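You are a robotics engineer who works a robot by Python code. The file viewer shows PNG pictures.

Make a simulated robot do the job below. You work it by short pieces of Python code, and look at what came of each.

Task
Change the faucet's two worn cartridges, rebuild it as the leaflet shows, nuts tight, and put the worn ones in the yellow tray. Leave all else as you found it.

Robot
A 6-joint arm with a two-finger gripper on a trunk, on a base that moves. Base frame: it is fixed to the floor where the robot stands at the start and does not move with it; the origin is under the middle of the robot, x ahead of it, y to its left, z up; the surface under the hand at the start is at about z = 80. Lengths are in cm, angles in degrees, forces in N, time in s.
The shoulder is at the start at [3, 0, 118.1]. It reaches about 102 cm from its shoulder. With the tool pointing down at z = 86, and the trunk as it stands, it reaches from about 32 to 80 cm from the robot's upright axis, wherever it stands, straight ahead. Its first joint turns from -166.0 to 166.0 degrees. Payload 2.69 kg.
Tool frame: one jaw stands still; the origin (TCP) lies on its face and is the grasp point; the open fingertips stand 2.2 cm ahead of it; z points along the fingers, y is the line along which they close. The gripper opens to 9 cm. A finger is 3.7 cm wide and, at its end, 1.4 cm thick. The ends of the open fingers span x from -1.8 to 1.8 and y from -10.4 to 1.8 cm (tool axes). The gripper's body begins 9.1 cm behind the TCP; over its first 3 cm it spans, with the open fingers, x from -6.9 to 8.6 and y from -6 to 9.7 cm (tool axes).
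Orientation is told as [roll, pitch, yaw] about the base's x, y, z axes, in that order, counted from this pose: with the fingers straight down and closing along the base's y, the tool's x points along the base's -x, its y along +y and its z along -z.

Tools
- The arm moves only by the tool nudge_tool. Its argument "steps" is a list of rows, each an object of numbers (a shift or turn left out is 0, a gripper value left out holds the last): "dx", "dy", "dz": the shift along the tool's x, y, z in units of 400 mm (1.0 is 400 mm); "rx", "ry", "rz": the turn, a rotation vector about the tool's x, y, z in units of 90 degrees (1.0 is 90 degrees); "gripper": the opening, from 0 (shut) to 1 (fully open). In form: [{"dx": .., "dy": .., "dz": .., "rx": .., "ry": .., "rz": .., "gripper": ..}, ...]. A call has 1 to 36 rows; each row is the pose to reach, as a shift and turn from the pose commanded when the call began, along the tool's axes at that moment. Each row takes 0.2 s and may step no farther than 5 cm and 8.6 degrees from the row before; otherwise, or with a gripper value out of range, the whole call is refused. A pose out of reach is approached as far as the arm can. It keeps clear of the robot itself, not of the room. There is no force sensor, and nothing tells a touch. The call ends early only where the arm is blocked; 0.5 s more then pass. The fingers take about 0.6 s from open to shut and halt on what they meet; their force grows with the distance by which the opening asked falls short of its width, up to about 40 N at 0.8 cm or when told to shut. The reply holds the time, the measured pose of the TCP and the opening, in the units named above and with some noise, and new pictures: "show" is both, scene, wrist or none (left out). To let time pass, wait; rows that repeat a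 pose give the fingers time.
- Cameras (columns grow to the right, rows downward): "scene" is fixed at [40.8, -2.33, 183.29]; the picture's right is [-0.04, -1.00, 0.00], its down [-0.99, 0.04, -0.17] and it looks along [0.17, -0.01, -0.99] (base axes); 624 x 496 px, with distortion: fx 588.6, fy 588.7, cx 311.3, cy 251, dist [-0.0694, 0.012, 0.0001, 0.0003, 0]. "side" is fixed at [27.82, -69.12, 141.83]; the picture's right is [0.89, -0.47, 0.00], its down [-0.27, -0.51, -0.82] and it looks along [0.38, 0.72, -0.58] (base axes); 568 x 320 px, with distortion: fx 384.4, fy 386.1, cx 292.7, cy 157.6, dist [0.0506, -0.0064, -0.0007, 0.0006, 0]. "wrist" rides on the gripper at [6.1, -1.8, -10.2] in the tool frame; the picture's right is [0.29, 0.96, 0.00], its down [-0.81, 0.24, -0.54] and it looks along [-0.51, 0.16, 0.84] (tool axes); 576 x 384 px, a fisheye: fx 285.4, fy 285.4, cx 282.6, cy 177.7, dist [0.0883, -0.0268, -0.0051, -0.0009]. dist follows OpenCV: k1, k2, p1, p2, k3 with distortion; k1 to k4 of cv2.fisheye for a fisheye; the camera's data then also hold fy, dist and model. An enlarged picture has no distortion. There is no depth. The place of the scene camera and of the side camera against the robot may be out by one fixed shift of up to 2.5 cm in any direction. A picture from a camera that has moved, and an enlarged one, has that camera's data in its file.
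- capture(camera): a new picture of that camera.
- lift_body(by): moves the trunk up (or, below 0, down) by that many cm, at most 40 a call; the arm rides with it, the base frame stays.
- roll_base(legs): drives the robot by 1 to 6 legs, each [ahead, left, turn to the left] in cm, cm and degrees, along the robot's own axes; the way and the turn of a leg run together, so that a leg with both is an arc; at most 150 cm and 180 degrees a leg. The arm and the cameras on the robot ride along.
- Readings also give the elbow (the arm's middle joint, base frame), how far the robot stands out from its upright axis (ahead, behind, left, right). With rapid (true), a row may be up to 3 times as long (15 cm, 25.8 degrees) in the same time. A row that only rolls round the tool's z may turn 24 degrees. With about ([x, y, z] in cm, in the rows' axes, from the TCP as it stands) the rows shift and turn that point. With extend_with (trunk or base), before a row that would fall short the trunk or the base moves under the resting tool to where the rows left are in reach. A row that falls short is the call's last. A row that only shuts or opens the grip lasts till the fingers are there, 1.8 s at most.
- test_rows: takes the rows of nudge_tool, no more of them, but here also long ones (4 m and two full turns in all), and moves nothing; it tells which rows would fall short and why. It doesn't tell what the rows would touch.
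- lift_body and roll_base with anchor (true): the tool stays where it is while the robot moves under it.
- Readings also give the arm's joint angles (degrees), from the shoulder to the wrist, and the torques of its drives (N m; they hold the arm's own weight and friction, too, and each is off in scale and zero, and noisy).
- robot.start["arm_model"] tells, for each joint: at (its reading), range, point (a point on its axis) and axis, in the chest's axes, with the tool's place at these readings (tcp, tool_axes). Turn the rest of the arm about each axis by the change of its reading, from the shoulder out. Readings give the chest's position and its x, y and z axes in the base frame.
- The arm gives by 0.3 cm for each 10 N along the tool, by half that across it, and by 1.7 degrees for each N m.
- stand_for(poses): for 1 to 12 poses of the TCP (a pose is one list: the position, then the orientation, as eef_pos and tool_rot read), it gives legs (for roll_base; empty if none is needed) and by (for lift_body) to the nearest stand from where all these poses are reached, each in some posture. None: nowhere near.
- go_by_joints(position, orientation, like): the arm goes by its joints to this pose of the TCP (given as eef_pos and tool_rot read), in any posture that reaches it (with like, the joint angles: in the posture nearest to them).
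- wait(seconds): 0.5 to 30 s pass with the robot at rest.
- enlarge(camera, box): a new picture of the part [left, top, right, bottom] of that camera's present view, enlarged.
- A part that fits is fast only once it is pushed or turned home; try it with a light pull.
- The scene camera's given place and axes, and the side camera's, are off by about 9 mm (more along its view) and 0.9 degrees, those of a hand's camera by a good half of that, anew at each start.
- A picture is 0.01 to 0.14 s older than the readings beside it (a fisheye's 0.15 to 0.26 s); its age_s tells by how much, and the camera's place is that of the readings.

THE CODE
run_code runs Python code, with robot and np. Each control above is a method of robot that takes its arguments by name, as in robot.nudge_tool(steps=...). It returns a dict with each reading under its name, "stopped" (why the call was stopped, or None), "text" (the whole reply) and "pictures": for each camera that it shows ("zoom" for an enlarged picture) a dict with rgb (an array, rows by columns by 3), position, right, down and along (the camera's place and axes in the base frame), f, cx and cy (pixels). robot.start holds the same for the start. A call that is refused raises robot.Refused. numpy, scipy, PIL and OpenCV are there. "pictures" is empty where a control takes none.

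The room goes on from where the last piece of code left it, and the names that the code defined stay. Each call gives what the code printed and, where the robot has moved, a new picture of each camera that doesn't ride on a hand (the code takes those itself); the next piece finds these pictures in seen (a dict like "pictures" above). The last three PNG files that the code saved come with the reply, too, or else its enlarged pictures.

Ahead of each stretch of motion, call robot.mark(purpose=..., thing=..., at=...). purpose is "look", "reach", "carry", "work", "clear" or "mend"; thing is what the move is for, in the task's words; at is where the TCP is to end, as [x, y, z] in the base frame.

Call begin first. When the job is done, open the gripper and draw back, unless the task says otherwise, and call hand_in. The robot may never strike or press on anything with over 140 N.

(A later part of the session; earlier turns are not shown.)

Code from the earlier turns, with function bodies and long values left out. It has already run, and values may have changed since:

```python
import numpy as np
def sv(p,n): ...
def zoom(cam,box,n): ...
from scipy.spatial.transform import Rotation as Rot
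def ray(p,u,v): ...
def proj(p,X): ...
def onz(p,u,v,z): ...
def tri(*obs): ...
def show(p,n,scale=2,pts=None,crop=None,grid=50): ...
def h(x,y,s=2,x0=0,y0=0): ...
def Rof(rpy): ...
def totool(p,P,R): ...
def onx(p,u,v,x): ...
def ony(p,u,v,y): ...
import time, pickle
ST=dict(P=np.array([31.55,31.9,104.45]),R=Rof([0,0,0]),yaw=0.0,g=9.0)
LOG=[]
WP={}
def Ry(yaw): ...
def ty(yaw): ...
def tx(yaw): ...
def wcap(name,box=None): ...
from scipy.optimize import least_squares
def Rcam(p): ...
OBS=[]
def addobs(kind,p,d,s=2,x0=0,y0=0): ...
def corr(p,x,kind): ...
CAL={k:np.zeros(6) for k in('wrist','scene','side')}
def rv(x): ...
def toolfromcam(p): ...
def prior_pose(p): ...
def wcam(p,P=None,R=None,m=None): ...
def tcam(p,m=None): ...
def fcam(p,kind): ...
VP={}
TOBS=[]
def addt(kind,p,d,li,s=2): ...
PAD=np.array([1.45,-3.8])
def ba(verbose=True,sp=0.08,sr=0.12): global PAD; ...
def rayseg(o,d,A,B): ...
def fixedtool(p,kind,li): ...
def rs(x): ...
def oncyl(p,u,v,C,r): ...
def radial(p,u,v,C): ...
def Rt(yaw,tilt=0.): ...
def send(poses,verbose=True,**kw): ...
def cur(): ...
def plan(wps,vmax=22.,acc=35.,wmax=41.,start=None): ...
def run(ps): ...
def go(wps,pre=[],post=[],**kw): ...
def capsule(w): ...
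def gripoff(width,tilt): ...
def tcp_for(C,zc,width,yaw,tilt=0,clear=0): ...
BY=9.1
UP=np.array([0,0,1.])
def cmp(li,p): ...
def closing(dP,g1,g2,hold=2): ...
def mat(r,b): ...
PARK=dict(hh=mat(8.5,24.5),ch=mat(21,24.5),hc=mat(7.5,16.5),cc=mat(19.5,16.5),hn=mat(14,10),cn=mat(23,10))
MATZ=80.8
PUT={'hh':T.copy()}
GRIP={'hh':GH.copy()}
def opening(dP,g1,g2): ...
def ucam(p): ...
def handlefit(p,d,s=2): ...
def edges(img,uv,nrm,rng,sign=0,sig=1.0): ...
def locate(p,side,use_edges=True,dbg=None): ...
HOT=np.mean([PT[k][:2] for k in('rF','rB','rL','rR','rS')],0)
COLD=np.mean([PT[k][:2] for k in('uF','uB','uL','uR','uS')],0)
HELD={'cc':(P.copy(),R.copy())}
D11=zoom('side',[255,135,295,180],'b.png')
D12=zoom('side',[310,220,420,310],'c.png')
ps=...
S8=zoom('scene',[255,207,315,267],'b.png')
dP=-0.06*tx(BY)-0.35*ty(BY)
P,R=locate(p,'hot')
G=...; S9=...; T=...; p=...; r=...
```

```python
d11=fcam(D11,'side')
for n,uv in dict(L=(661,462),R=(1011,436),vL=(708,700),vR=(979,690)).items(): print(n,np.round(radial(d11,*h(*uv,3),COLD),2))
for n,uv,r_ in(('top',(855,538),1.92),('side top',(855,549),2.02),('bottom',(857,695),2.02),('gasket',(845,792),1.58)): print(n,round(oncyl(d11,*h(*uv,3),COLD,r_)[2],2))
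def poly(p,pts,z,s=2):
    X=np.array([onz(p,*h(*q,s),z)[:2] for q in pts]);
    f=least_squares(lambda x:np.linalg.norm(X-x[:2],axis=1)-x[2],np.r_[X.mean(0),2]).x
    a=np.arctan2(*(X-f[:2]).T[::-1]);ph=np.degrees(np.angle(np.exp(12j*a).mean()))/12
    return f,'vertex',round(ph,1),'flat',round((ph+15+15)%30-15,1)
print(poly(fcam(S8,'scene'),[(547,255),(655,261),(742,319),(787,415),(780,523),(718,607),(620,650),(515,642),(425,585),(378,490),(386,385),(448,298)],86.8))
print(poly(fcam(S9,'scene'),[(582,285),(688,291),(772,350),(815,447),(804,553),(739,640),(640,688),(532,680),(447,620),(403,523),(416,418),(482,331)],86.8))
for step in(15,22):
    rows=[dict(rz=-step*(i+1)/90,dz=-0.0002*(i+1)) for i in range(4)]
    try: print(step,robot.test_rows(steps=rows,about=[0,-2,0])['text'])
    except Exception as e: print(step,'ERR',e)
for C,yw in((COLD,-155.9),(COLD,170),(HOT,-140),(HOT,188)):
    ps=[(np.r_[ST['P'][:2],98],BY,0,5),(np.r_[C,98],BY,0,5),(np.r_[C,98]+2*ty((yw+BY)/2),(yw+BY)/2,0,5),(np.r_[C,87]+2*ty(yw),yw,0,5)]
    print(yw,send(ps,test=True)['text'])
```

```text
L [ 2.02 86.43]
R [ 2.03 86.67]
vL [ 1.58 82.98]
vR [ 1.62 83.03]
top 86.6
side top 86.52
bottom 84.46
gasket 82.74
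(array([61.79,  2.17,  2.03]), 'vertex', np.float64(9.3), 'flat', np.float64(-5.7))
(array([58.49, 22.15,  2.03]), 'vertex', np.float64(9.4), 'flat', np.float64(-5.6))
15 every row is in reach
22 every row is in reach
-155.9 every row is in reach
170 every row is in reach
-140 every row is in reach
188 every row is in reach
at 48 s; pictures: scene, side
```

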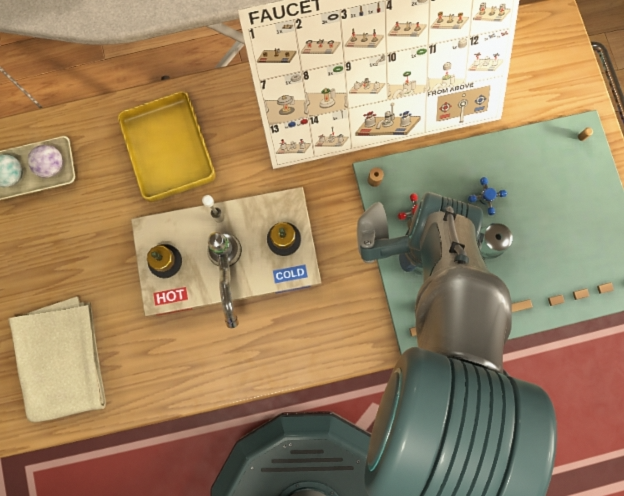

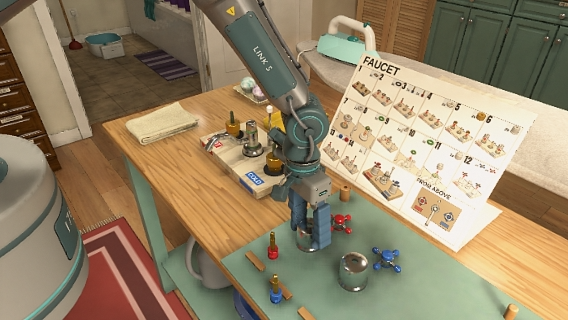

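```python
T=PUT['hc'];NY=-155.7;NW=3.92
G=np.r_[COLD,87.0]+(NW/2+0.45)*ty(NY)+[-0.1,0,0]
robot.mark(purpose='clear',thing='hot cover',at=(T+6*UP).tolist())
ps=opening(0.4*ty(BY),5.7,6.4)
ps+=plan([dict(p=T+0.4*ty(BY)+4.5*UP,v=12,r=0.7),dict(p=np.r_[T[:2]+[0.5,3],95.5],yaw=-25,r=4),dict(p=np.r_[G[:2],95],yaw=NY,r=2.5,g=5.3,gf=0.3),dict(p=G+2.5*UP),dict(p=G,v=5)],start=ps[-1],wmax=90)
ps+=[ps[-1]]
robot.mark(purpose='reach',thing='cold nut',at=G.tolist())
r=run(ps)
p=wcap('cn1',[90,0,330,220]); show(p,'a.png',2)
p=wcap('cn1w'); sv(p,'b.png')
D14=zoom('side',[225,55,325,190],'c.png'); show(D14,'c.png',2.5)
```

```text
Traceback (most recent call last):
  File "code38", line 9, in <module>
    r=run(ps)
  File "code21", line 58, in run
    r=send(ps[:n]); ps=ps[n:]
  File "code21", line 13, in send
    r=robot.nudge_tool(steps=rows,**kw)
Refused: row 8 steps farther than a row can; nothing moved
at 48 s; pictures: scene, side
```

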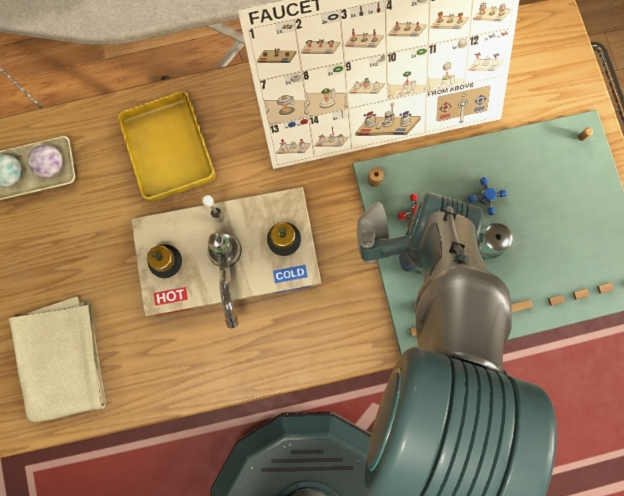

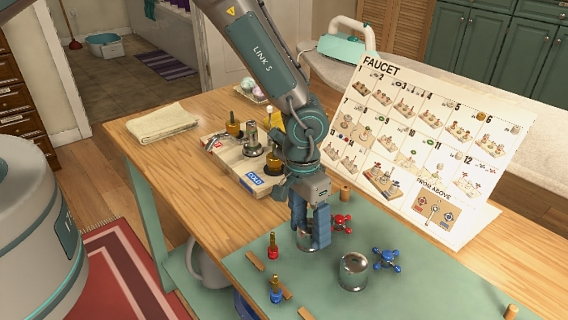

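```python
robot.mark(purpose='clear',thing='hot cover',at=(T+6*UP).tolist())
ps0=opening(0.4*ty(BY),5.7,6.4)
ps=plan([dict(p=T+0.4*ty(BY)+4.5*UP,v=12,r=0.7),dict(p=np.r_[T[:2]+[0.5,3],95.5],yaw=-20,r=4),dict(p=np.r_[G[:2],95],yaw=NY+8,r=2.5,g=5.3,gf=0.3),dict(p=G+4*UP,yaw=NY,r=1),dict(p=G+2*UP),dict(p=G,v=5)],start=ps0[-1],wmax=42)
ps+=[ps[-1]];print(len(ps))
def run2(a,b,mark=None):
    if len(a)+len(b)<=36:
        if mark: robot.mark(**mark)
        return run(a+b)
    r=run(a)
    if mark: robot.mark(**mark)
    return r if r['stopped'] else run(b)
r=run2(ps0,ps,dict(purpose='reach',thing='cold nut',at=G.tolist()))
p=wcap('cn1',[90,0,330,220]); show(p,'a.png',2)
p=wcap('cn1w'); sv(p,'b.png')
D14=zoom('side',[225,55,325,190],'c.png'); show(D14,'c.png',2.5)
```

```text
28
[16] t 54.9 rows 32 stopped None | cmd [62.7  -0.03 87.  ] -155.7 0.0 | err [ 0.27 -0.02 -0.04] [-0.04  0.09  0.2 ] w 5.32
   q [0.1, 53.4, 0.0, 91.8, -0.2, 34.6, 155.6] tau [0.89, -32.32, -0.75, -6.88, 0.0, -0.14, -0.04] chest [0.48, 0.03, 118.62]
at 55 s; pictures: scene, side, a.png, b.png, c.png
```

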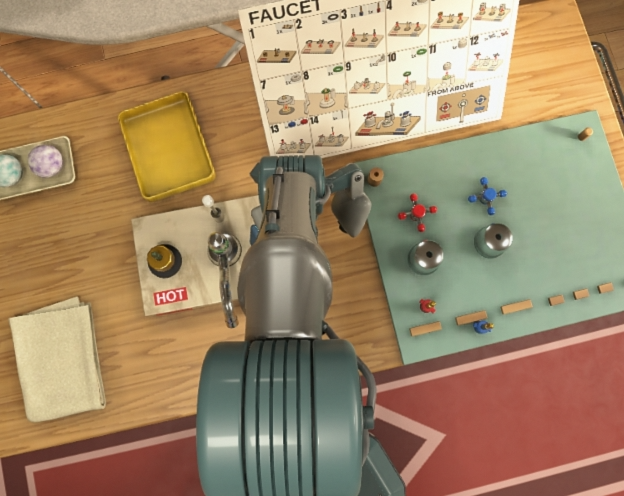

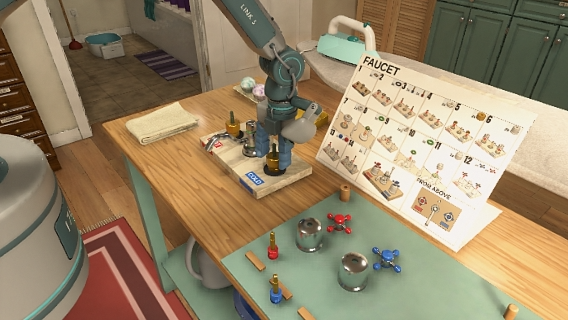

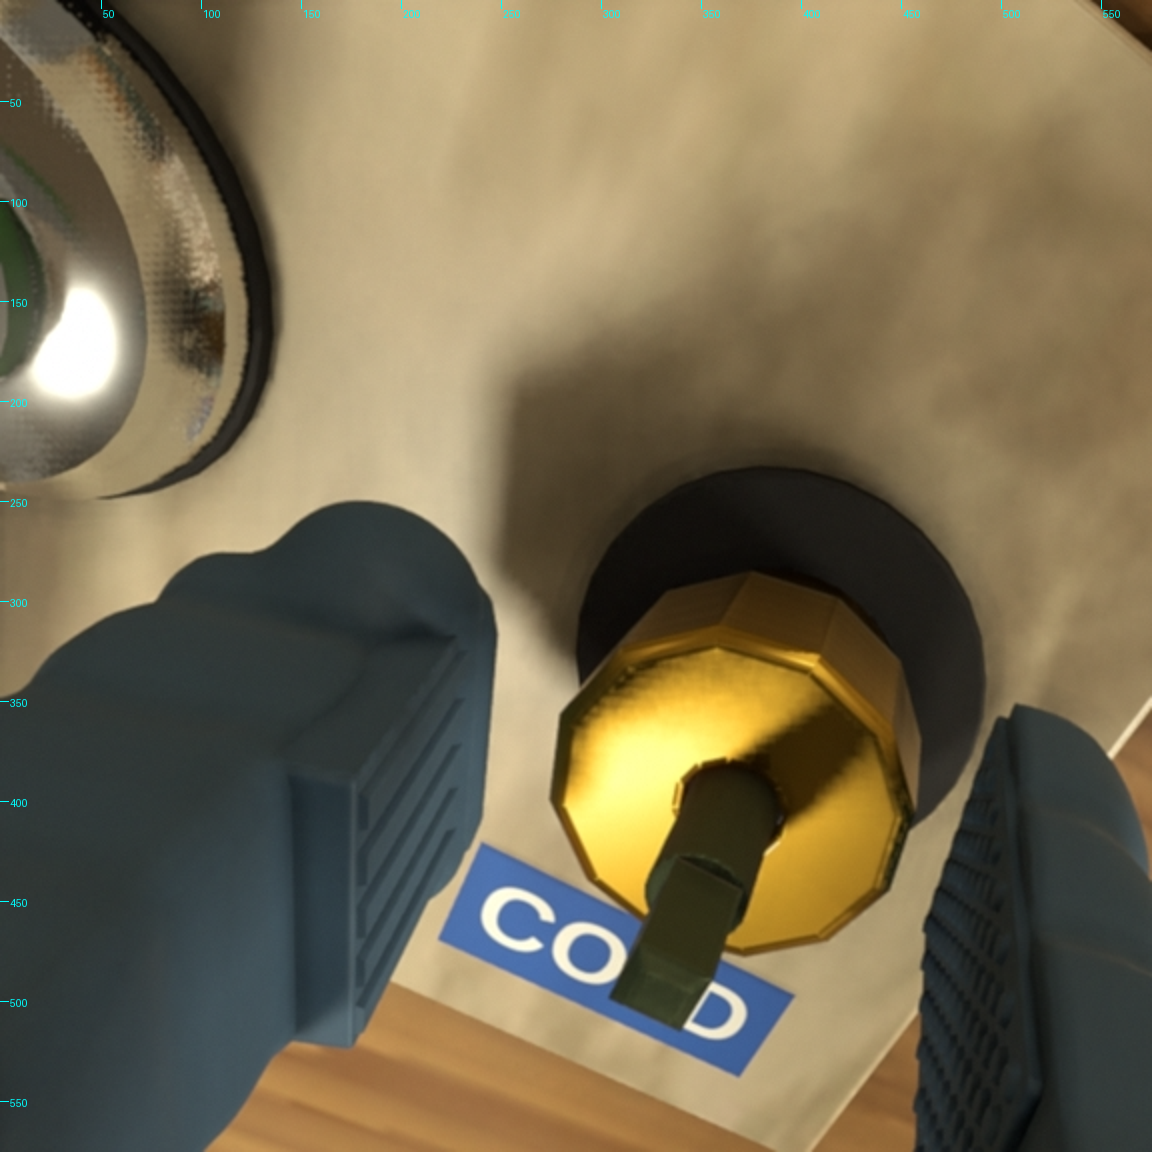

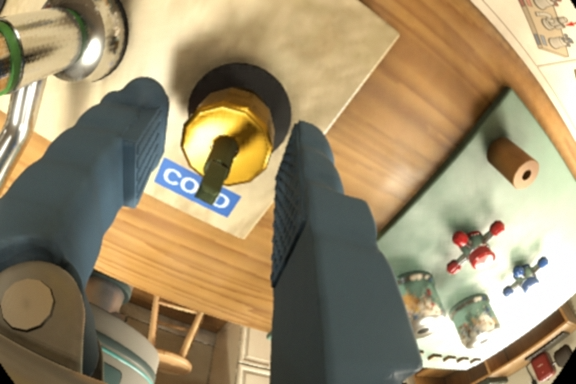

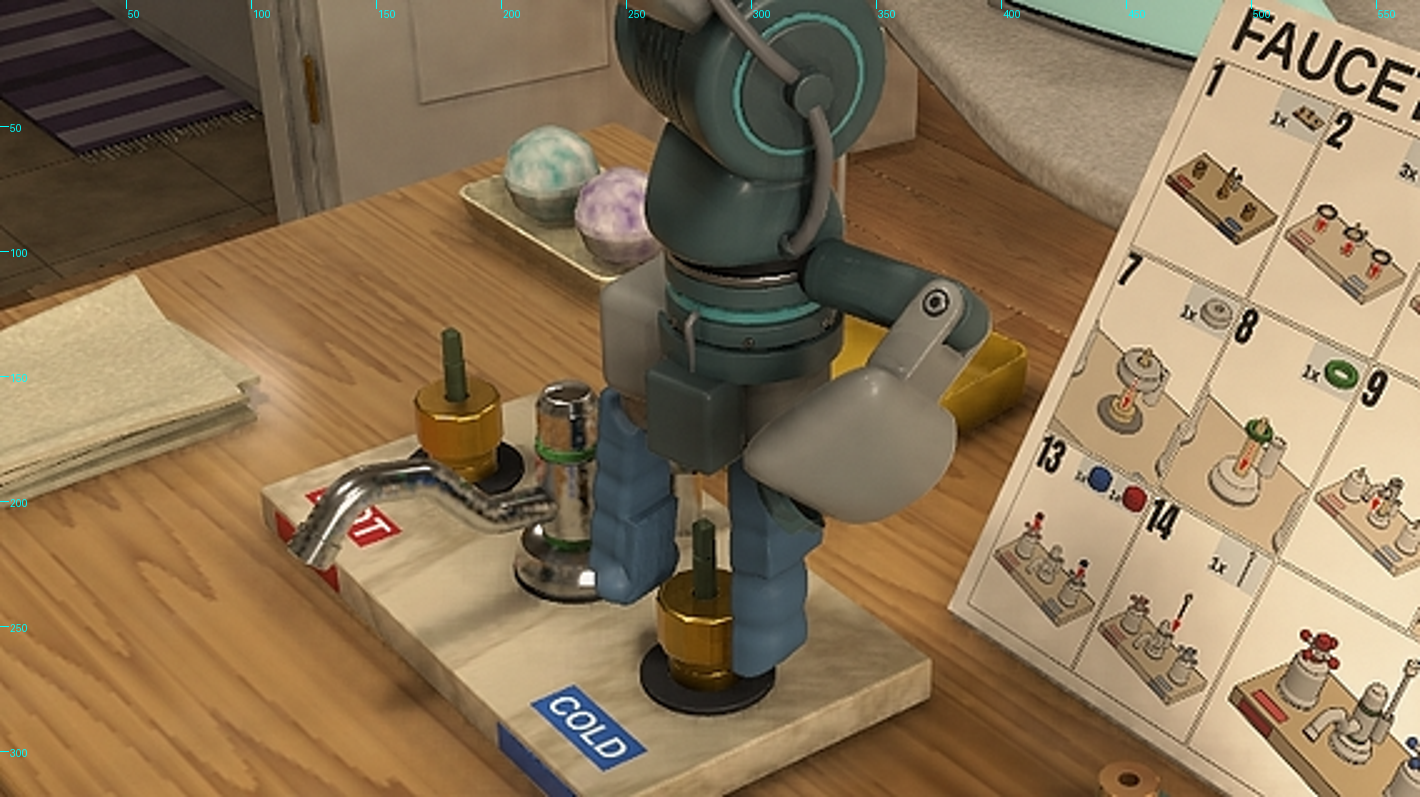

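```python
addobs('wrist',WP['cn1'],dict(cBL=(482,842),cBR=(795,995),cFR=(739,1077),cFL=(438,939)))
addobs('wrist',WP['cn1w'],dict(bBR=(399.5,35.5),bFR=(243.5,238.5)),s=1)
addt('side',D14,dict(),16)
PT=ba(False);print(CAL,PAD)
HOT=np.mean([PT[k][:2] for k in('rF','rB','rL','rR','rS')],0);COLD=np.mean([PT[k][:2] for k in('uF','uB','uL','uR','uS')],0);print(HOT,COLD,PT['uS'],PT['cBL'])
P,R=VP[16];print('ba',P-ST['P'],Ry(NY).T@(np.r_[COLD,P[2]]-P))
P,R=locate(WP['cn1'],'cold')
def nutfit(p,pts,s=2,z0=None):
    q=ucam(p);U=np.array([h(*a,s) for a in pts])
    def V(x):
        a=np.radians(15+x[3]+30*np.arange(12));return np.c_[x[0]+2.03*np.cos(a),x[1]+2.03*np.sin(a),np.full(12,x[2])]
    x=np.array([0,-2.2,.4,0]) if z0 is None else np.array(z0,float)
    for it in range(2):
        idx=[int(np.argmin(np.linalg.norm(proj(q,V(x))-u,axis=1))) for u in U]
        r=least_squares(lambda x:(proj(q,V(x))[idx]-U).ravel(),x);x=r.x
    return x,round(float(np.sqrt(np.mean(r.fun**2))),2)
print(nutfit(WP['cn1'],[(560,716),(550,799),(592,880),(744,956),(829,939),(889,889),(915,816),(821,653),(719,627),(621,648)],z0=[0.15,-2.4,.4,0]))
sc=fcam(robot.start['pictures']['scene'],'scene');sd=fcam(robot.start['pictures']['side'],'side')
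print('leaflet',tri((sc,274,168),(sd,315,158)),tri((sc,239,10),(sd,363,52)),tri((sc,502,119),(sd,456,252)))
```

```text
{'wrist': array([-0.16, -0.06,  0.18,  0.08, -0.03, -0.39]), 'scene': array([ 1.66,  0.04, -3.53,  0.42, -0.34, -0.8 ]), 'side': array([ 1.02,  0.48, -1.42,  0.53,  0.51, -0.17])} [ 1.51 -4.47]
[58.54 22.26] [61.85  2.24] [61.86  2.24 90.02] [56.58  4.21 82.34]
ba [ 0.19 -0.17  0.33] [ 0.05 -2.65  0.  ]
locate[16] n=82 med=0.10 true-cmd [ 0.18 -0.17  0.31] [-0.03  0.02  0.2 ] axis in tool [ 0.06 -2.65] z 87.31
(array([ 0.09, -2.66,  0.87, -0.03]), 0.79)
leaflet (array([74.93,  3.89, 80.64]), [0.09, 0.09]) (array([ 89.45,   6.89, 106.55]), [0.04, 0.04]) (array([ 83.34, -37.22,  80.46]), [0.07, 0.07])
at 55 s; pictures: none, as the robot has not moved
```

```python
p=wcap('cn1b',[90,0,330,220]); print(p['age_s'],p['position'],WP['cn1']['position']); P,R=locate(p,'cold')
for nm,sd_ in(('h1z','hot'),('h2z','hot'),('h3z','hot'),('h4z','hot'),('c1z','cold'),('c2z','cold'),('cc1','cold'),('cc2','cold'),('hc1','hot'),('hc2','hot')):
    locate(WP[nm],sd_); li=WP[nm]['li']; print('      read-cmd',np.array(LOG[li]['r']['eef_pos'])-LOG[li]['P'],'pic-cmd',toolfromcam(WP[nm])[0]-LOG[li]['P'])
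print(toolfromcam(p)[0]-ST['P'])
# side camera check of the fingertip
d14=fcam(D14,'side'); P,R=VP[16]
show(D14,'a.png',2.5,pts=proj(d14,[P+R@np.array(v) for v in([1.5,0,2.2],[-1.5,0,2.2],[-1.5,1.2,1.8],[-1.32,*capsule(5.32)])]))
```

```text
0.248 [67.7   4.12 97.22] [67.7   4.12 97.22]
locate[16] n=82 med=0.10 true-cmd [ 0.18 -0.17  0.31] [-0.03  0.02  0.2 ] axis in tool [ 0.06 -2.65] z 87.31
locate[0] n=88 med=0.14 true-cmd [ 0.14 -0.04 -0.18] [-0.1  -0.08 -0.18] axis in tool [-1.36 -4.21] z 99.32
      read-cmd [ 0.13 -0.2  -0.14] pic-cmd [ 0.14 -0.14 -0.14]
locate[1] n=88 med=0.13 true-cmd [-0.03 -0.04  0.08] [-0.12  0.09 -0.21] axis in tool [-0.04 -3.47] z 91.2
      read-cmd [-0.02 -0.03 -0.23] pic-cmd [ 0.   -0.07 -0.19]
locate[2] n=88 med=0.12 true-cmd [ 0.02  0.03 -0.17] [-0.24  0.19 -0.22] axis in tool [ 0.02 -3.23] z 90.96
      read-cmd [ 0.05  0.13 -0.1 ] pic-cmd [ 0.05  0.05 -0.09]
locate[3] n=88 med=0.09 true-cmd [-0.   -0.07 -0.34] [-0.17  0.23 -0.23] axis in tool [-0.02 -3.13] z 93.79
      read-cmd [-0.1  -0.1  -0.03] pic-cmd [-0.2  -0.13 -0.02]
locate[7] n=80 med=0.15 true-cmd [ 0.25  0.15 -0.25] [-0.18  0.29 -0.21] axis in tool [ 0.27 -3.67] z 90.87
      read-cmd [ 0.35 -0.03 -0.16] pic-cmd [ 0.28 -0.02 -0.05]
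locate[8] n=88 med=0.14 true-cmd [ 0.27  0.13 -0.23] [-0.18 -0.2  -0.15] axis in tool [ 0.04 -3.21] z 90.89
      read-cmd [0.27 0.16 0.11] pic-cmd [ 0.28  0.06 -0.06]
locate[10] n=88 med=0.24 true-cmd [ 0.11 -0.03  0.03] [-0.13  0.17 -0.2 ] axis in tool [-0.13 -2.94] z 87.11
      read-cmd [ 0.13  0.11 -0.25] pic-cmd [ 0.02  0.05 -0.32]
locate[11] n=85 med=0.21 true-cmd [-0.01  0.09 -0.3 ] [-0.16  0.28 -0.1 ] axis in tool [-0.13 -2.6 ] z 86.78
      read-cmd [-0.01  0.16 -0.05] pic-cmd [-0.02 -0.06 -0.3 ]
locate[13] n=88 med=0.23 true-cmd [ 0.   -0.09  0.11] [-0.14  0.18 -0.08] axis in tool [-0.09 -2.99] z 87.17
      read-cmd [ 0.02 -0.09 -0.15] pic-cmd [-0.05 -0.08 -0.28]
locate[14] n=87 med=0.21 true-cmd [-0.01  0.   -0.24] [-0.2   0.24 -0.03] axis in tool [-0.03 -2.74] z 86.82
      read-cmd [-0.01  0.11 -0.09] pic-cmd [-0.09 -0.06 -0.15]
[ 0.2  -0.02  0.02]
at 55 s; pictures: a.png
```

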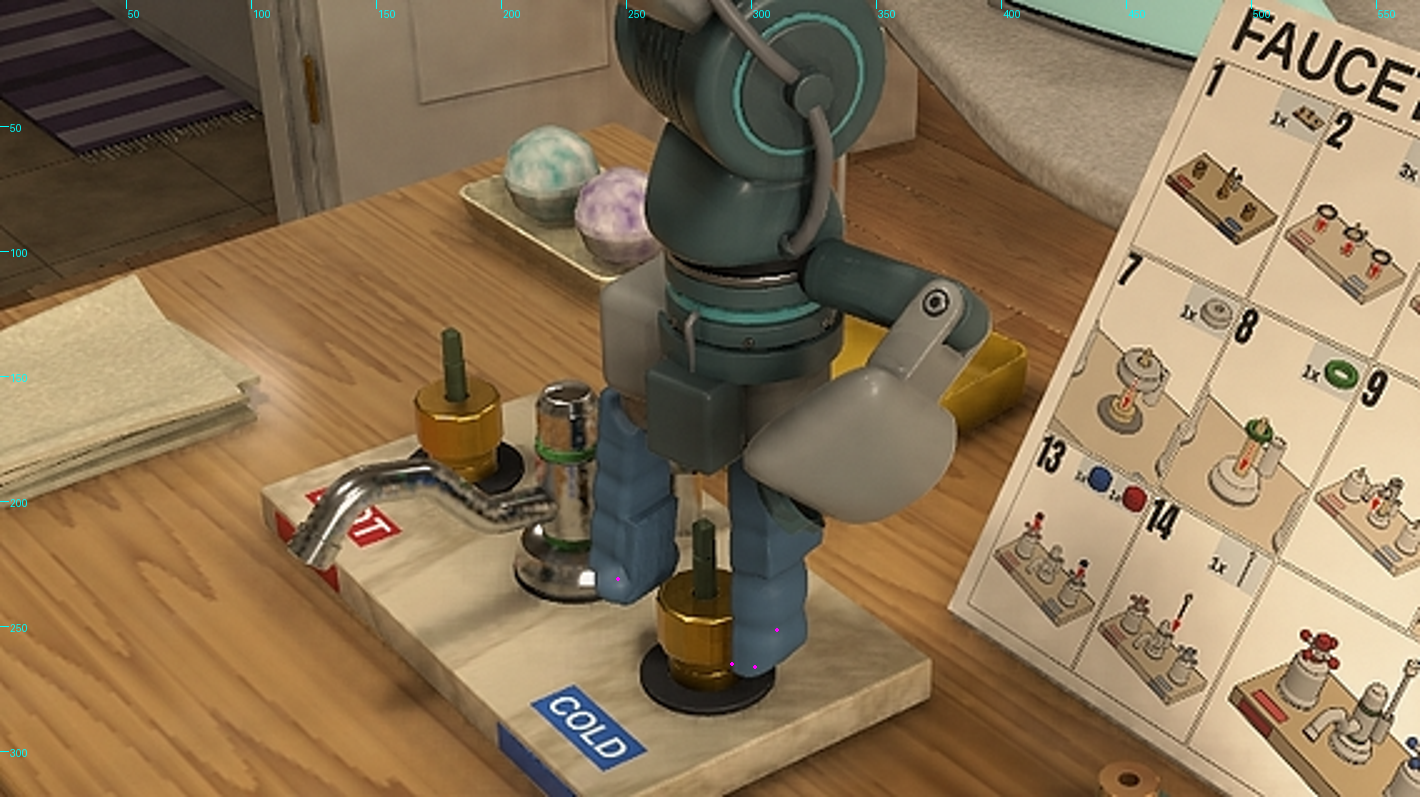

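```python
def settle():
    r=robot.wait(seconds=0.5)
    L=dict(LOG[-1]);L['r']={k:v for k,v in r.items() if k!='pictures'};LOG.append(L)
    print(f"[{len(LOG)-1}] wait err",np.array(r['eef_pos'])-ST['P'],'w',r['width'],'tau',r['joint torques']);return r
settle()
p=wcap('cn2',[90,0,330,220]); P,R=locate(p,'cold'); show(p,'a.png',2)
```

```text
[17] wait err [ 0.26 -0.02  0.  ] w 5.32 tau [1.02, -31.64, -0.94, -6.97, 0.01, -0.04, -0.01]
locate[17] n=82 med=0.15 true-cmd [ 0.19 -0.21 -0.11] [-0.01 -0.06  0.27] axis in tool [ 0.07 -2.69] z 86.89
at 55 s; pictures: scene, side, a.png
```

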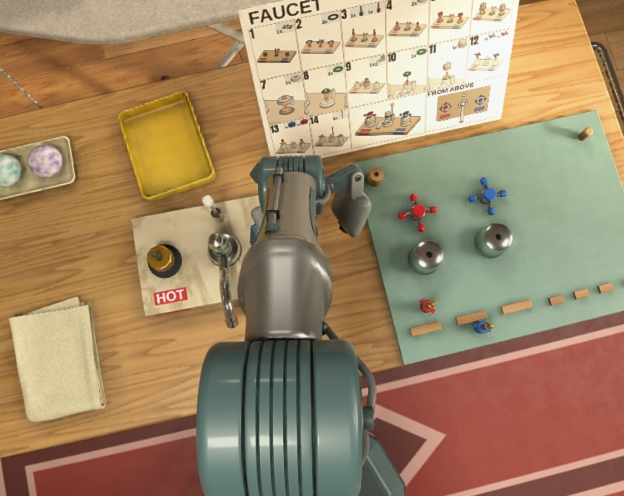

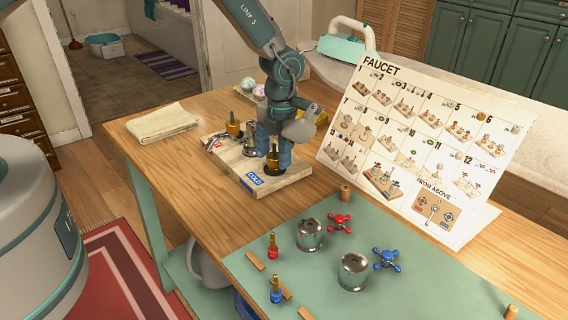

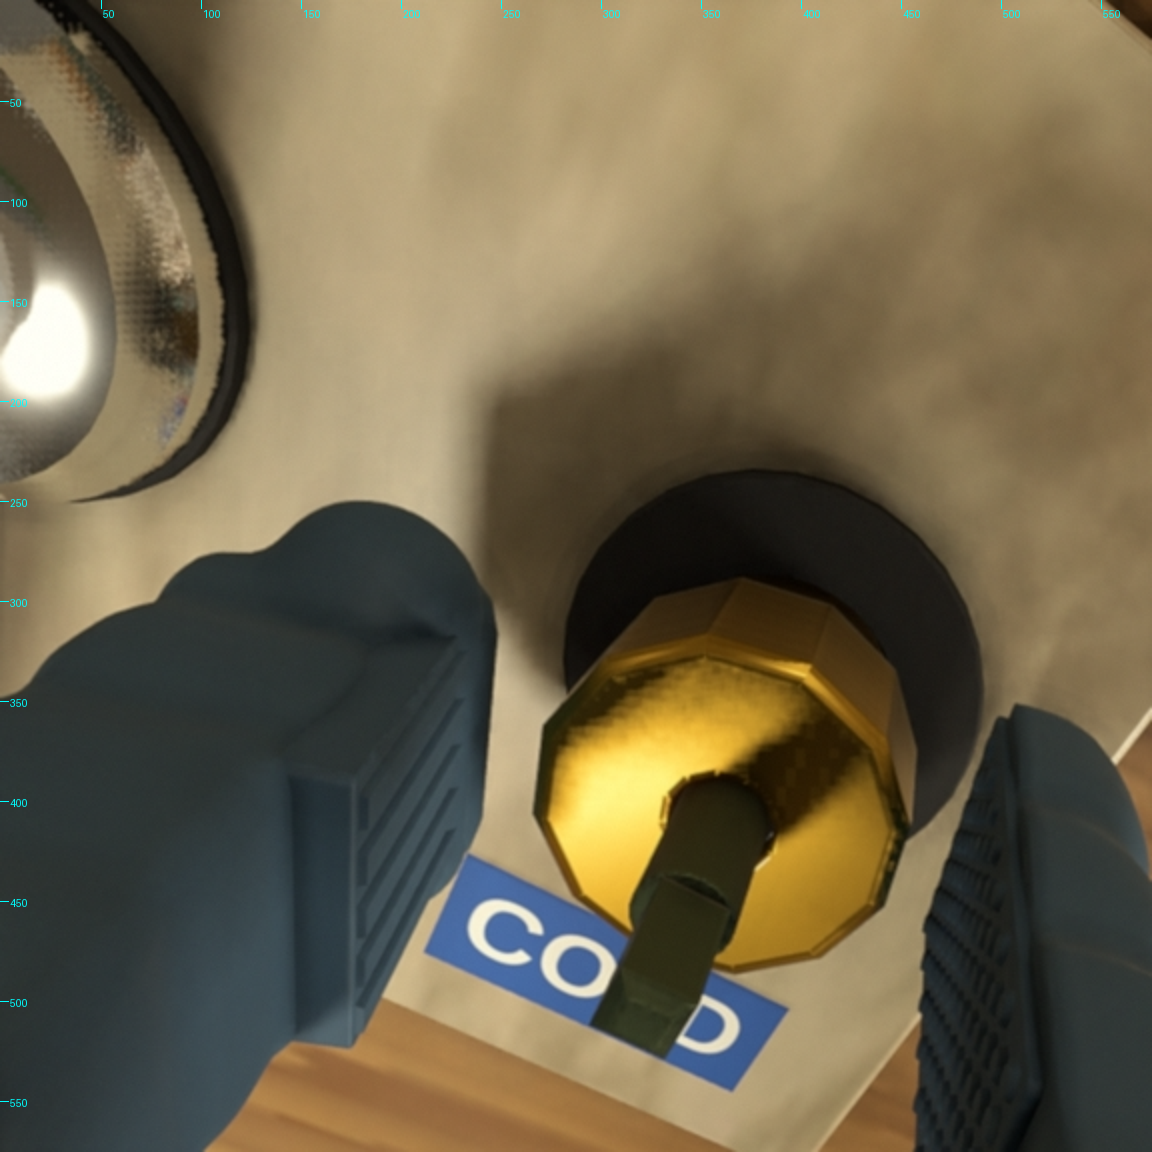

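```python
STALE={0,1,3,4,7,10,13,16}
def autoobs(nm,side):
    p=WP[nm];P,R=locate(p,side);q=wcam(p,P,R)
    for n in('FL','FR','BR','BL'):
        k=side[0]+n;u,v=proj(q,PT[k])[0]
        if not any(o[1] is p and o[2]==k for o in OBS): OBS.append(('wrist',p,k,u,v))
for nm,s_ in(('c2z','cold'),('cc2','cold'),('hc2','hot'),('cn2','cold')): autoobs(nm,s_)
addobs('wrist',WP['cn2'],dict(uS=(637,1027)))
addobs('wrist',WP['cc2'],dict(uS=(486,787),bBR=(310,801)),s=1.5);addobs('wrist',WP['hc2'],dict(rS=(473,782)),s=1.5)
addobs('wrist',WP['c2z'],dict(bBR=(299,704),uF=(533,409),uR=(304,548),uL=(680,627)),s=1.5)
PAD=np.r_[PAD[:2],0.1]
def ba(verbose=True,sp=0.07,sr=0.1):
    global PAD
    names=sorted({o[2] for o in OBS}); names=[n for n in names if sum(o[2]==n for o in OBS)>=2]
    vp={o[1]['li']:prior_pose(o[1]) for o in OBS if o[0]=='wrist'}; views=sorted(vp)
    X0=[PT[n] if n in PT else tri(*[(wcam(o[1]) if o[0]=='wrist' else fcam(o[1],o[0]),o[3],o[4]) for o in OBS if o[2]==n])[0] for n in names]
    x0=np.r_[CAL['wrist'],CAL['scene'],CAL['side'],PAD,np.zeros(6*len(views)),np.ravel(X0)]
    groups={}
    for o in OBS:
        if o[2] in names: groups.setdefault(id(o[1]),[]).append(o)
    nv=21+6*len(views)
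    SG=np.array([[sp*1.4,sp*1.4,.35,sr,sr,sr] if li in STALE else [sp,sp,sp,sr,sr,sr] for li in views])
    def pose(x,li):
        j=views.index(li);d=x[21+6*j:27+6*j];P,R=vp[li];return P+d[:3],R@rv(d[3:])
    def res(x,det=False):
        C=dict(wrist=x[:6],scene=x[6:12],side=x[12:18]);X=x[nv:].reshape(-1,3);out=[];D=[]
        for g in groups.values():
            kind,p=g[0][:2]
            q=wcam(p,*pose(x,p['li']),C[kind]) if kind=='wrist' else corr(p,C[kind],kind)
            uv=proj(q,X[[names.index(o[2]) for o in g]])
            e=uv-np.array([o[3:5] for o in g]);out.append(e.ravel()/1.0)
            if det: D+=[(kind,p.get('li'),o[2],np.round(ee,1).tolist()) for o,ee in zip(g,e) if np.linalg.norm(ee)>1.8]
        a,z0,yp=x[18:21];tp=dict(NT=[a,yp,2.18],FT=[-a,yp,2.18],NR=[a,yp,z0],FR=[-a,yp,z0])
        for kind,p,k,u,v,li in TOBS:
            if kind=='wrist': e=proj(tcam(p,C[kind]),tp[k])[0]-[u,v]
            else: P,R=vp[li]; e=proj(corr(p,C[kind],kind),P+R@tp[k])[0]-[u,v]
            out.append(e/(4 if (k=='FT' or kind!='wrist') else 1.5))
            if det: D.append((kind,k,np.round(e,1).tolist()))
        if det: return D
        out+= [x[:3]/0.3,x[3:6]/0.4,x[6:9]/1.8,x[9:12]/0.6,x[12:15]/1.5,x[15:18]/0.6,(x[21:nv].reshape(-1,6)/SG).ravel(),[(yp-.1)/.08]]
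        fl=[X[names.index(n),2] for n in names if n[0] in 'bhc' and n[1] in 'FB' and len(n)==3]
        out.append((np.array(fl)-np.mean(fl))/0.04)
        return np.concatenate(out)
    s=least_squares(res,x0,loss='soft_l1',f_scale=2.0,x_scale='jac',max_nfev=15)
    x=s.x; CAL.update(wrist=x[:6],scene=x[6:12],side=x[12:18]);PAD=x[18:21]
    cov=np.linalg.inv(s.jac.T@s.jac);sd=np.sqrt(np.diag(cov))
    for li in views: VP[li]=pose(x,li)
    if verbose:
        print('cost',s.cost);print(CAL,'sd wrist',sd[:6],'pad',PAD);print('views',views,'\n',x[21:nv].reshape(-1,6));print(res(x,True))
    return dict(zip(names,x[nv:].reshape(-1,3)))
PT=ba()
HOT=np.mean([PT[k][:2] for k in('rF','rB','rL','rR','rS')],0);COLD=np.mean([PT[k][:2] for k in('uF','uB','uL','uR','uS')],0);print(HOT,COLD,PT['uS'],PT['rS'],PT['cBL'],PT['hBL'],PT['matFL'])
for nm,sd_ in(('h3z','hot'),('c2z','cold'),('cc2','cold'),('hc2','hot'),('cn2','cold')): locate(WP[nm],sd_)
print(nutfit(WP['cn2'],[(543,726),(533,811),(577,893),(734,973),(821,956),(884,905),(909,831),(813,663),(708,635),(606,657)],z0=[0.15,-2.6,.4,0]))
```

```text
locate[8] n=88 med=0.14 true-cmd [ 0.27  0.13 -0.23] [-0.18 -0.2  -0.15] axis in tool [ 0.04 -3.21] z 90.89
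locate[11] n=85 med=0.21 true-cmd [-0.01  0.09 -0.3 ] [-0.16  0.28 -0.1 ] axis in tool [-0.13 -2.6 ] z 86.78
locate[14] n=87 med=0.21 true-cmd [-0.01  0.   -0.24] [-0.2   0.24 -0.03] axis in tool [-0.03 -2.74] z 86.82
locate[17] n=82 med=0.15 true-cmd [ 0.19 -0.21 -0.11] [-0.01 -0.06  0.27] axis in tool [ 0.07 -2.69] z 86.89
cost 59.09282771376921
{'wrist': array([-0.2 ,  0.06,  0.26,  0.14, -0.12, -0.4 ]), 'scene': array([ 1.59,  0.13, -3.5 ,  0.46, -0.34, -0.79]), 'side': array([ 0.99,  0.73, -1.34,  0.45,  0.57, -0.2 ])} sd wrist [0.04 0.04 0.08 0.1  0.08 0.09] pad [ 1.5  -4.41  0.12]
views [-1, 0, 1, 2, 3, 4, 7, 8, 10, 11, 14, 16, 17] 
 [[-0.03  0.04 -0.02 -0.05  0.03 -0.01]
 [ 0.01  0.11  0.04 -0.09  0.   -0.03]
 [-0.02  0.    0.38  0.02  0.   -0.01]
 [-0.01 -0.06  0.04  0.08  0.04  0.06]
 [ 0.14  0.04 -0.22 -0.   -0.03 -0.03]
 [ 0.03 -0.02  0.02  0.03  0.01  0.05]
 [-0.06  0.16  0.   -0.01  0.01  0.  ]
 [-0.02  0.02 -0.07  0.06  0.04 -0.02]
 [ 0.03 -0.14  0.42 -0.02 -0.05 -0.02]
 [ 0.    0.02  0.06 -0.    0.   -0.02]
 [ 0.03 -0.03 -0.03 -0.   -0.01 -0.01]
 [-0.02  0.01  0.5  -0.01 -0.    0.04]
 [ 0.   -0.03  0.    0.02 -0.02  0.01]]
[('scene', None, 'bFR', [0.0, -2.0]), ('scene', None, 'knob', [-1.5, -1.0]), ('wrist', -1, 'bFL', [-1.9, 0.9]), ('wrist', -1, 'rB', [-0.8, -1.7]), ('wrist', 'NT', [-0.7, -0.2]), ('wrist', 'NR', [-0.9, -0.4]), ('wrist', 'FR', [1.2, 0.6]), ('wrist', 'FT', [1.6, -1.7]), ('side', 'NT', [0.3, 0.5]), ('side', 'FT', [-0.5, -0.8]), ('side', 'NR', [-0.3, 0.4]), ('scene', 'FT', [-3.5, -2.2]), ('side', 'NT', [-0.1, 0.6]), ('side', 'NR', [-0.6, 2.2]), ('side', 'NT', [1.0, 0.0]), ('side', 'NR', [1.3, -1.9])]
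[58.55 22.36] [61.86  2.31] [61.85  2.32 90.06] [58.57 22.36 90.06] [56.59  4.29 82.37] [53.29 24.34 82.36] [ 40.55 -17.18  80.63]
locate[2] n=88 med=0.12 true-cmd [ 0.02  0.02 -0.1 ] [-0.24  0.19 -0.22] axis in tool [-0.01 -3.13] z 91.03
locate[8] n=88 med=0.13 true-cmd [ 0.26  0.1  -0.1 ] [-0.18 -0.2  -0.15] axis in tool [ 0.01 -3.12] z 91.03
locate[11] n=85 med=0.21 true-cmd [-0.01  0.07 -0.16] [-0.16  0.29 -0.1 ] axis in tool [-0.16 -2.51] z 86.92
locate[14] n=87 med=0.22 true-cmd [-0.02 -0.01 -0.15] [-0.2   0.24 -0.03] axis in tool [-0.06 -2.64] z 86.91
locate[17] n=82 med=0.17 true-cmd [ 0.22 -0.05  0.04] [-0.01 -0.06  0.26] axis in tool [ 0.01 -2.61] z 87.04
(array([ 0.09, -2.62,  0.54,  0.31]), 0.83)
at 55 s; pictures: none, as the robot has not moved
```

```python
MATZ=80.72
dP=0.05*tx(NY)-0.66*ty(NY)-0.2*UP
robot.mark(purpose='work',thing='cold nut',at=(ST['P']+dP).tolist())
r=run(closing(dP,4.2,2.8))
p=wcap('cn3',[90,0,330,220]); P,R=locate(p,'cold'); show(p,'a.png',1.5)
def turn_rows(C,y0,y1,z0,z1,rad,g,step=8.4):
    n=int(np.ceil(abs(y1-y0)/step))+1
    w=np.ones(n);w[0]=w[-1]=.5; s=np.cumsum(w)/w.sum()
    return [(np.r_[C,z0+(z1-z0)*u]+rad*ty(y0+(y1-y0)*u),y0+(y1-y0)*u,0.,g) for u in s]
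def turn(dyaw,dz,rad=1.95,step=8.4):
    P,yw,tl,g=cur();C=(P-rad*ty(yw))[:2]
    ps=turn_rows(C,yw,yw+dyaw,P[2],P[2]+dz,rad,g,step)
    rows=[dict(dz=-(q[0][2]-P[2])/40,rz=-(q[1]-yw)/90,gripper=g/9) for q in ps]
    r=robot.nudge_tool(steps=rows,about=[0,-rad,0])
    P,yw,tl,g=ps[-1]
    ST.update(P=P,R=Rt(yw,0),yaw=float(yw))
    LOG.append(dict(P=ST['P'].copy(),R=ST['R'].copy(),yaw=ST['yaw'],tilt=0,g=g,r={k:v for k,v in r.items() if k!='pictures'}))
    er=Rot.from_matrix(Rof(r['tool_rot'])@ST['R'].T).as_rotvec(degrees=True)
    print(f"[{len(LOG)-1}] t",r['t'],'rows',len(rows),'stopped',r['stopped'],'| cmd',ST['P'],round(yw,1),'| err',np.array(r['eef_pos'])-ST['P'],er,'w',r['width'])
    print('   q',r['joint angles'],'tau',r['joint torques'])
    if r['stopped']: print(r['text'])
    return r
if 3.6<r['width']<4.2:
    try: r=turn(160,0.12,step=14)
    except robot.Refused as e:
        print(e); r=turn(160,0.12)
    p=wcap('cn4',[90,0,330,220]); P,R=locate(p,'cold'); show(p,'b.png',1.5)
    D15=zoom('side',[255,135,295,180],'c.png'); show(D15,'c.png',3)
```

```text
[18] t 57.3 rows 5 stopped None | cmd [62.48  0.59 86.8 ] -155.7 0.0 | err [ 0.1  -0.14  0.01] [-0.18 -0.08 -0.  ] w 3.88
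   q [-0.6, 53.3, 0.0, 92.6, -0.4, 33.8, 156.7] tau [-1.06, -31.13, -0.84, -6.04, 0.74, 0.87, -0.03] chest [0.52, -0.02, 118.62]
locate[18] n=48 med=0.08 true-cmd [ 0.1  -0.07 -0.06] [-0.21 -0.09  0.02] axis in tool [ 0.08 -1.92] z 86.74
row 2 steps farther than a row can; nothing moved
[19] t 61.9 rows 21 stopped None | cmd [61.53  4.31 86.92] 4.3 | err [ 0.27 -0.01 -0.15] [ 0.02 -0.3   0.3 ] w 3.88
   q [-4.1, 52.4, 0.0, 94.5, 0.2, 32.5, -0.7] tau [0.93, -28.42, -0.94, -2.49, 0.31, 1.25, 0.37]
locate[19] n=87 med=0.22 true-cmd [ 0.37 -0.04 -0.08] [ 0.11 -0.28 -2.61] axis in tool [ 0.19 -1.95] z 86.84
at 62 s; pictures: scene, side, a.png, b.png, c.png
```

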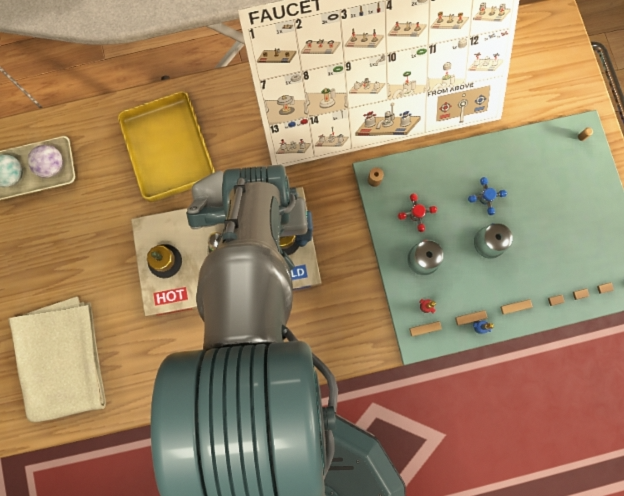

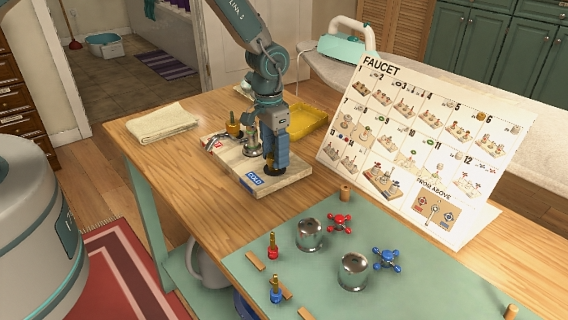

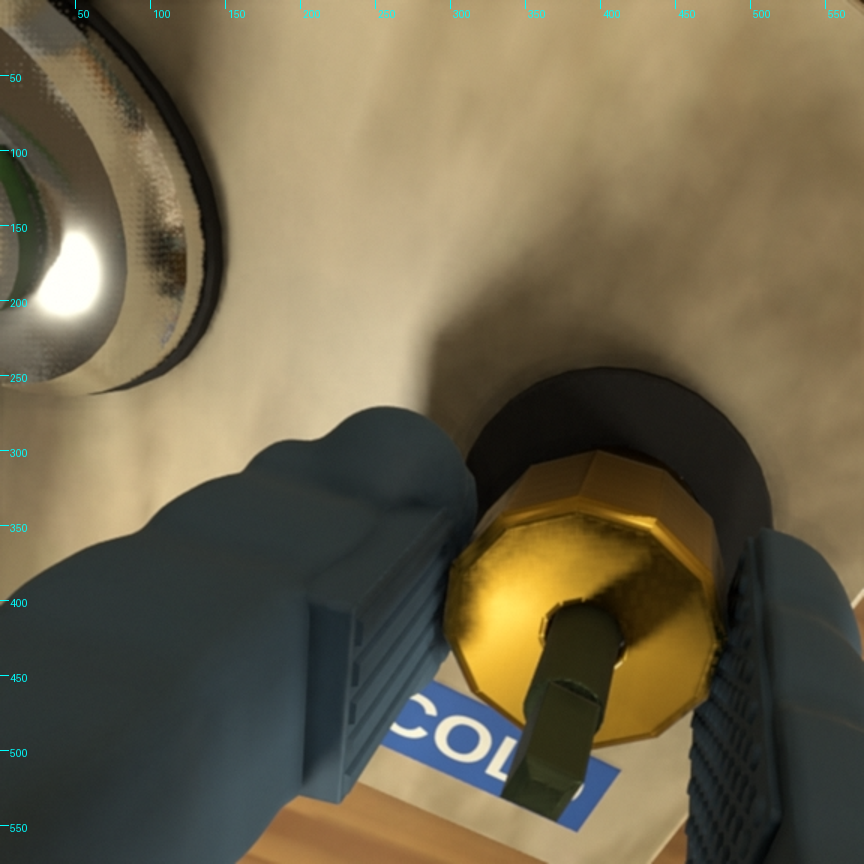

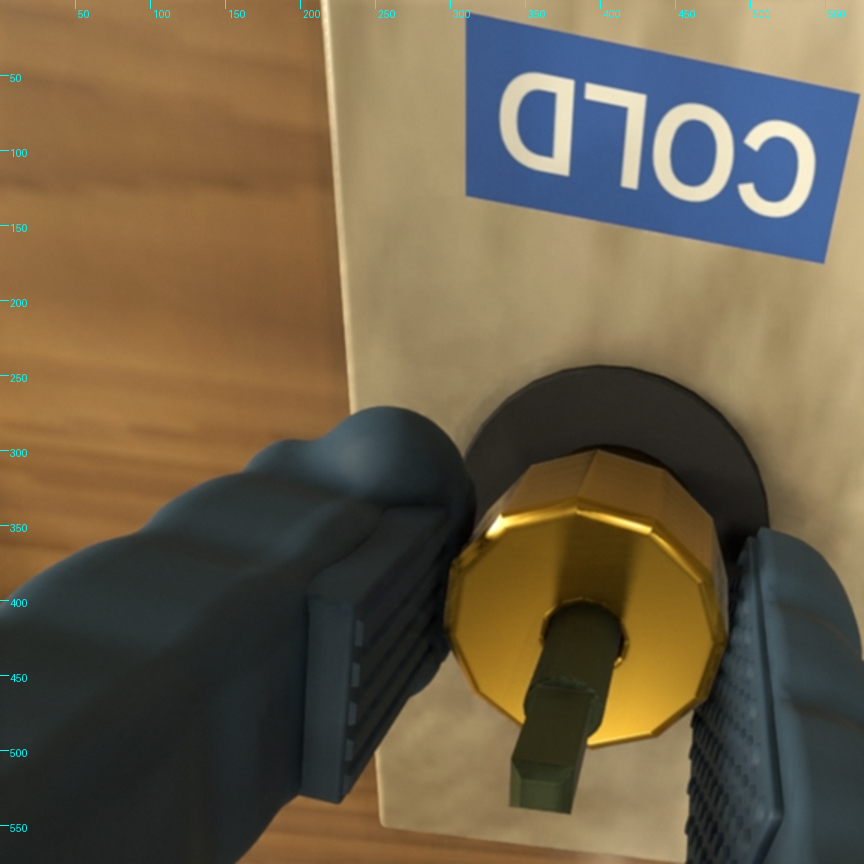

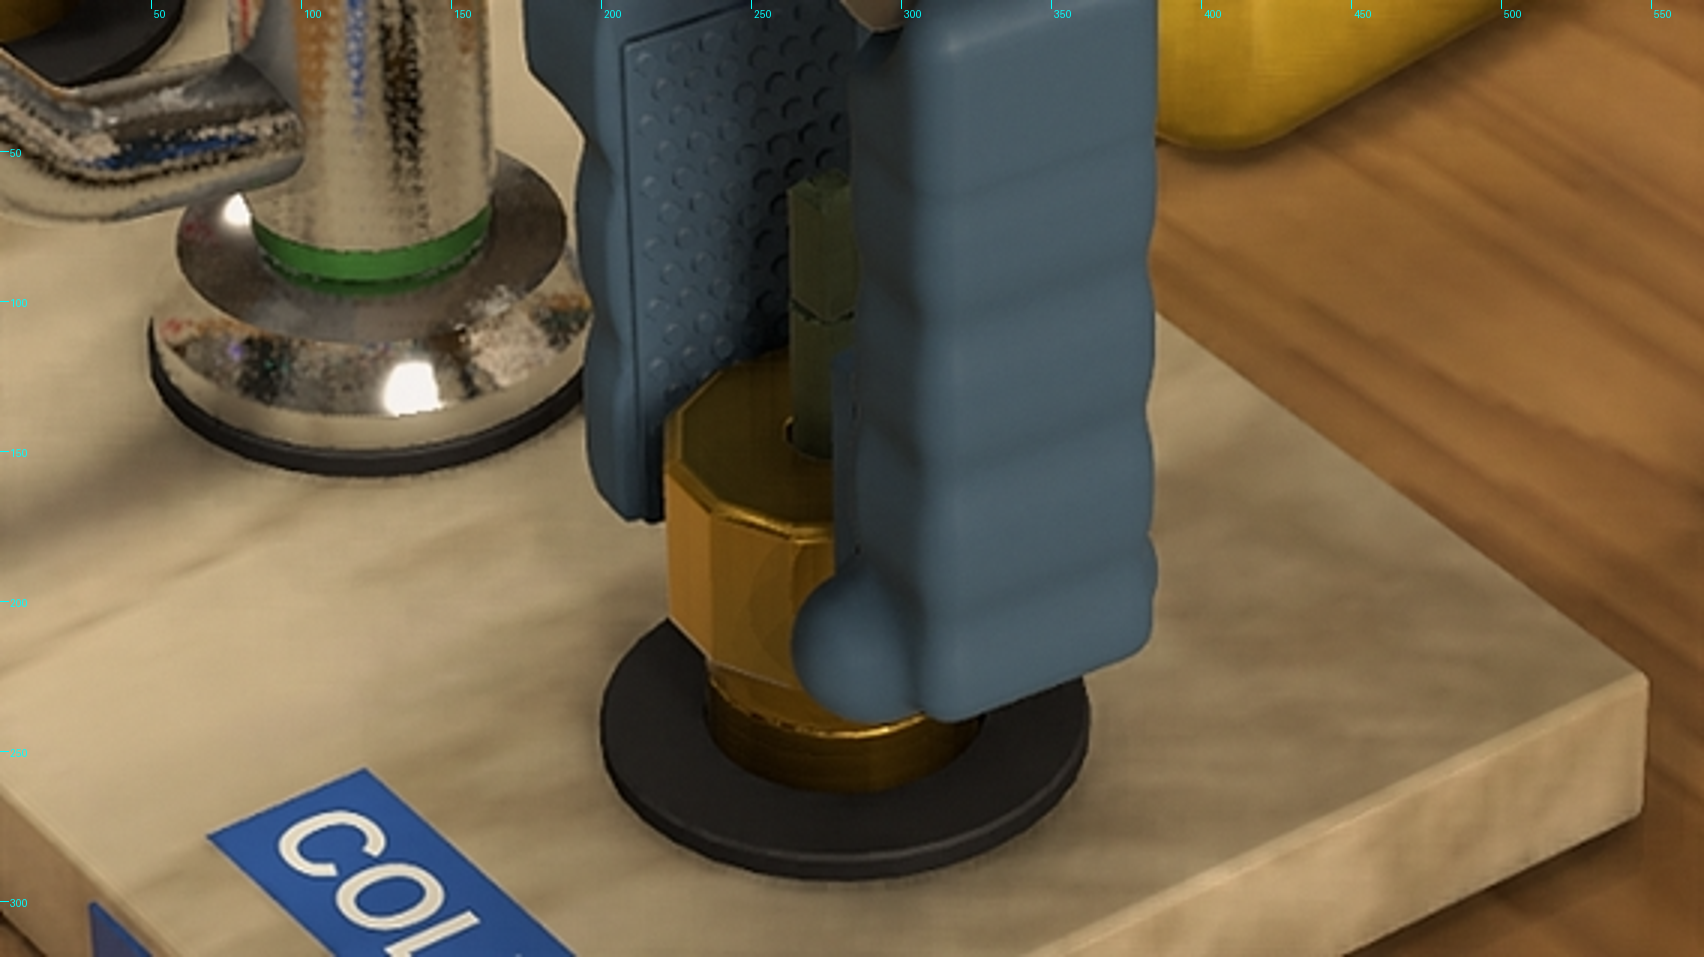

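```python
def turn_ps(dyaw,dz,ax,shift=(0,0),step=8.4,start=None):
    P,yw,tl,g=start or cur();a=np.r_[ax,0];C=P+Ry(yw)@a
    n=int(np.ceil(abs(dyaw)/step))+1
    w=np.ones(n);w[0]=w[-1]=.5; s=np.cumsum(w)/w.sum()
    return [(C+np.r_[np.array(shift)*min(1,4*u),dz*u]-Ry(yw+dyaw*u)@a,yw+dyaw*u,0.,g) for u in s]
AX=(0.08,-1.93)
ps=turn_ps(160,0.25,AX,shift=(0.15,0))
robot.mark(purpose='work',thing='cold nut',at=ps[-1][0].tolist())
r=run(ps)
p=wcap('cn5',[90,0,330,220]); show(p,'a.png',1.5); P,R=locate(p,'cold')
D16=zoom('side',[255,135,295,180],'b.png'); show(D16,'b.png',3)
```

```text
[20] t 66.4 rows 21 stopped None | cmd [61.14  0.55 87.17] 164.3 0.0 | err [ 0.18 -0.06 -0.17] [0. 0. 0.] w 3.88
   q [-0.4, 51.9, 0.0, 95.6, 0.2, 32.3, -164.1] tau [0.06, -31.3, -0.87, -3.98, -0.27, 1.46, -0.07] chest [0.55, -0.0, 118.65]
locate[20] n=39 med=0.58 true-cmd [ 0.03 -0.79 -0.58] [0.01 0.02 0.01] axis in tool [-0.03 -2.64] z 86.59
at 66 s; pictures: scene, side, a.png, b.png
```

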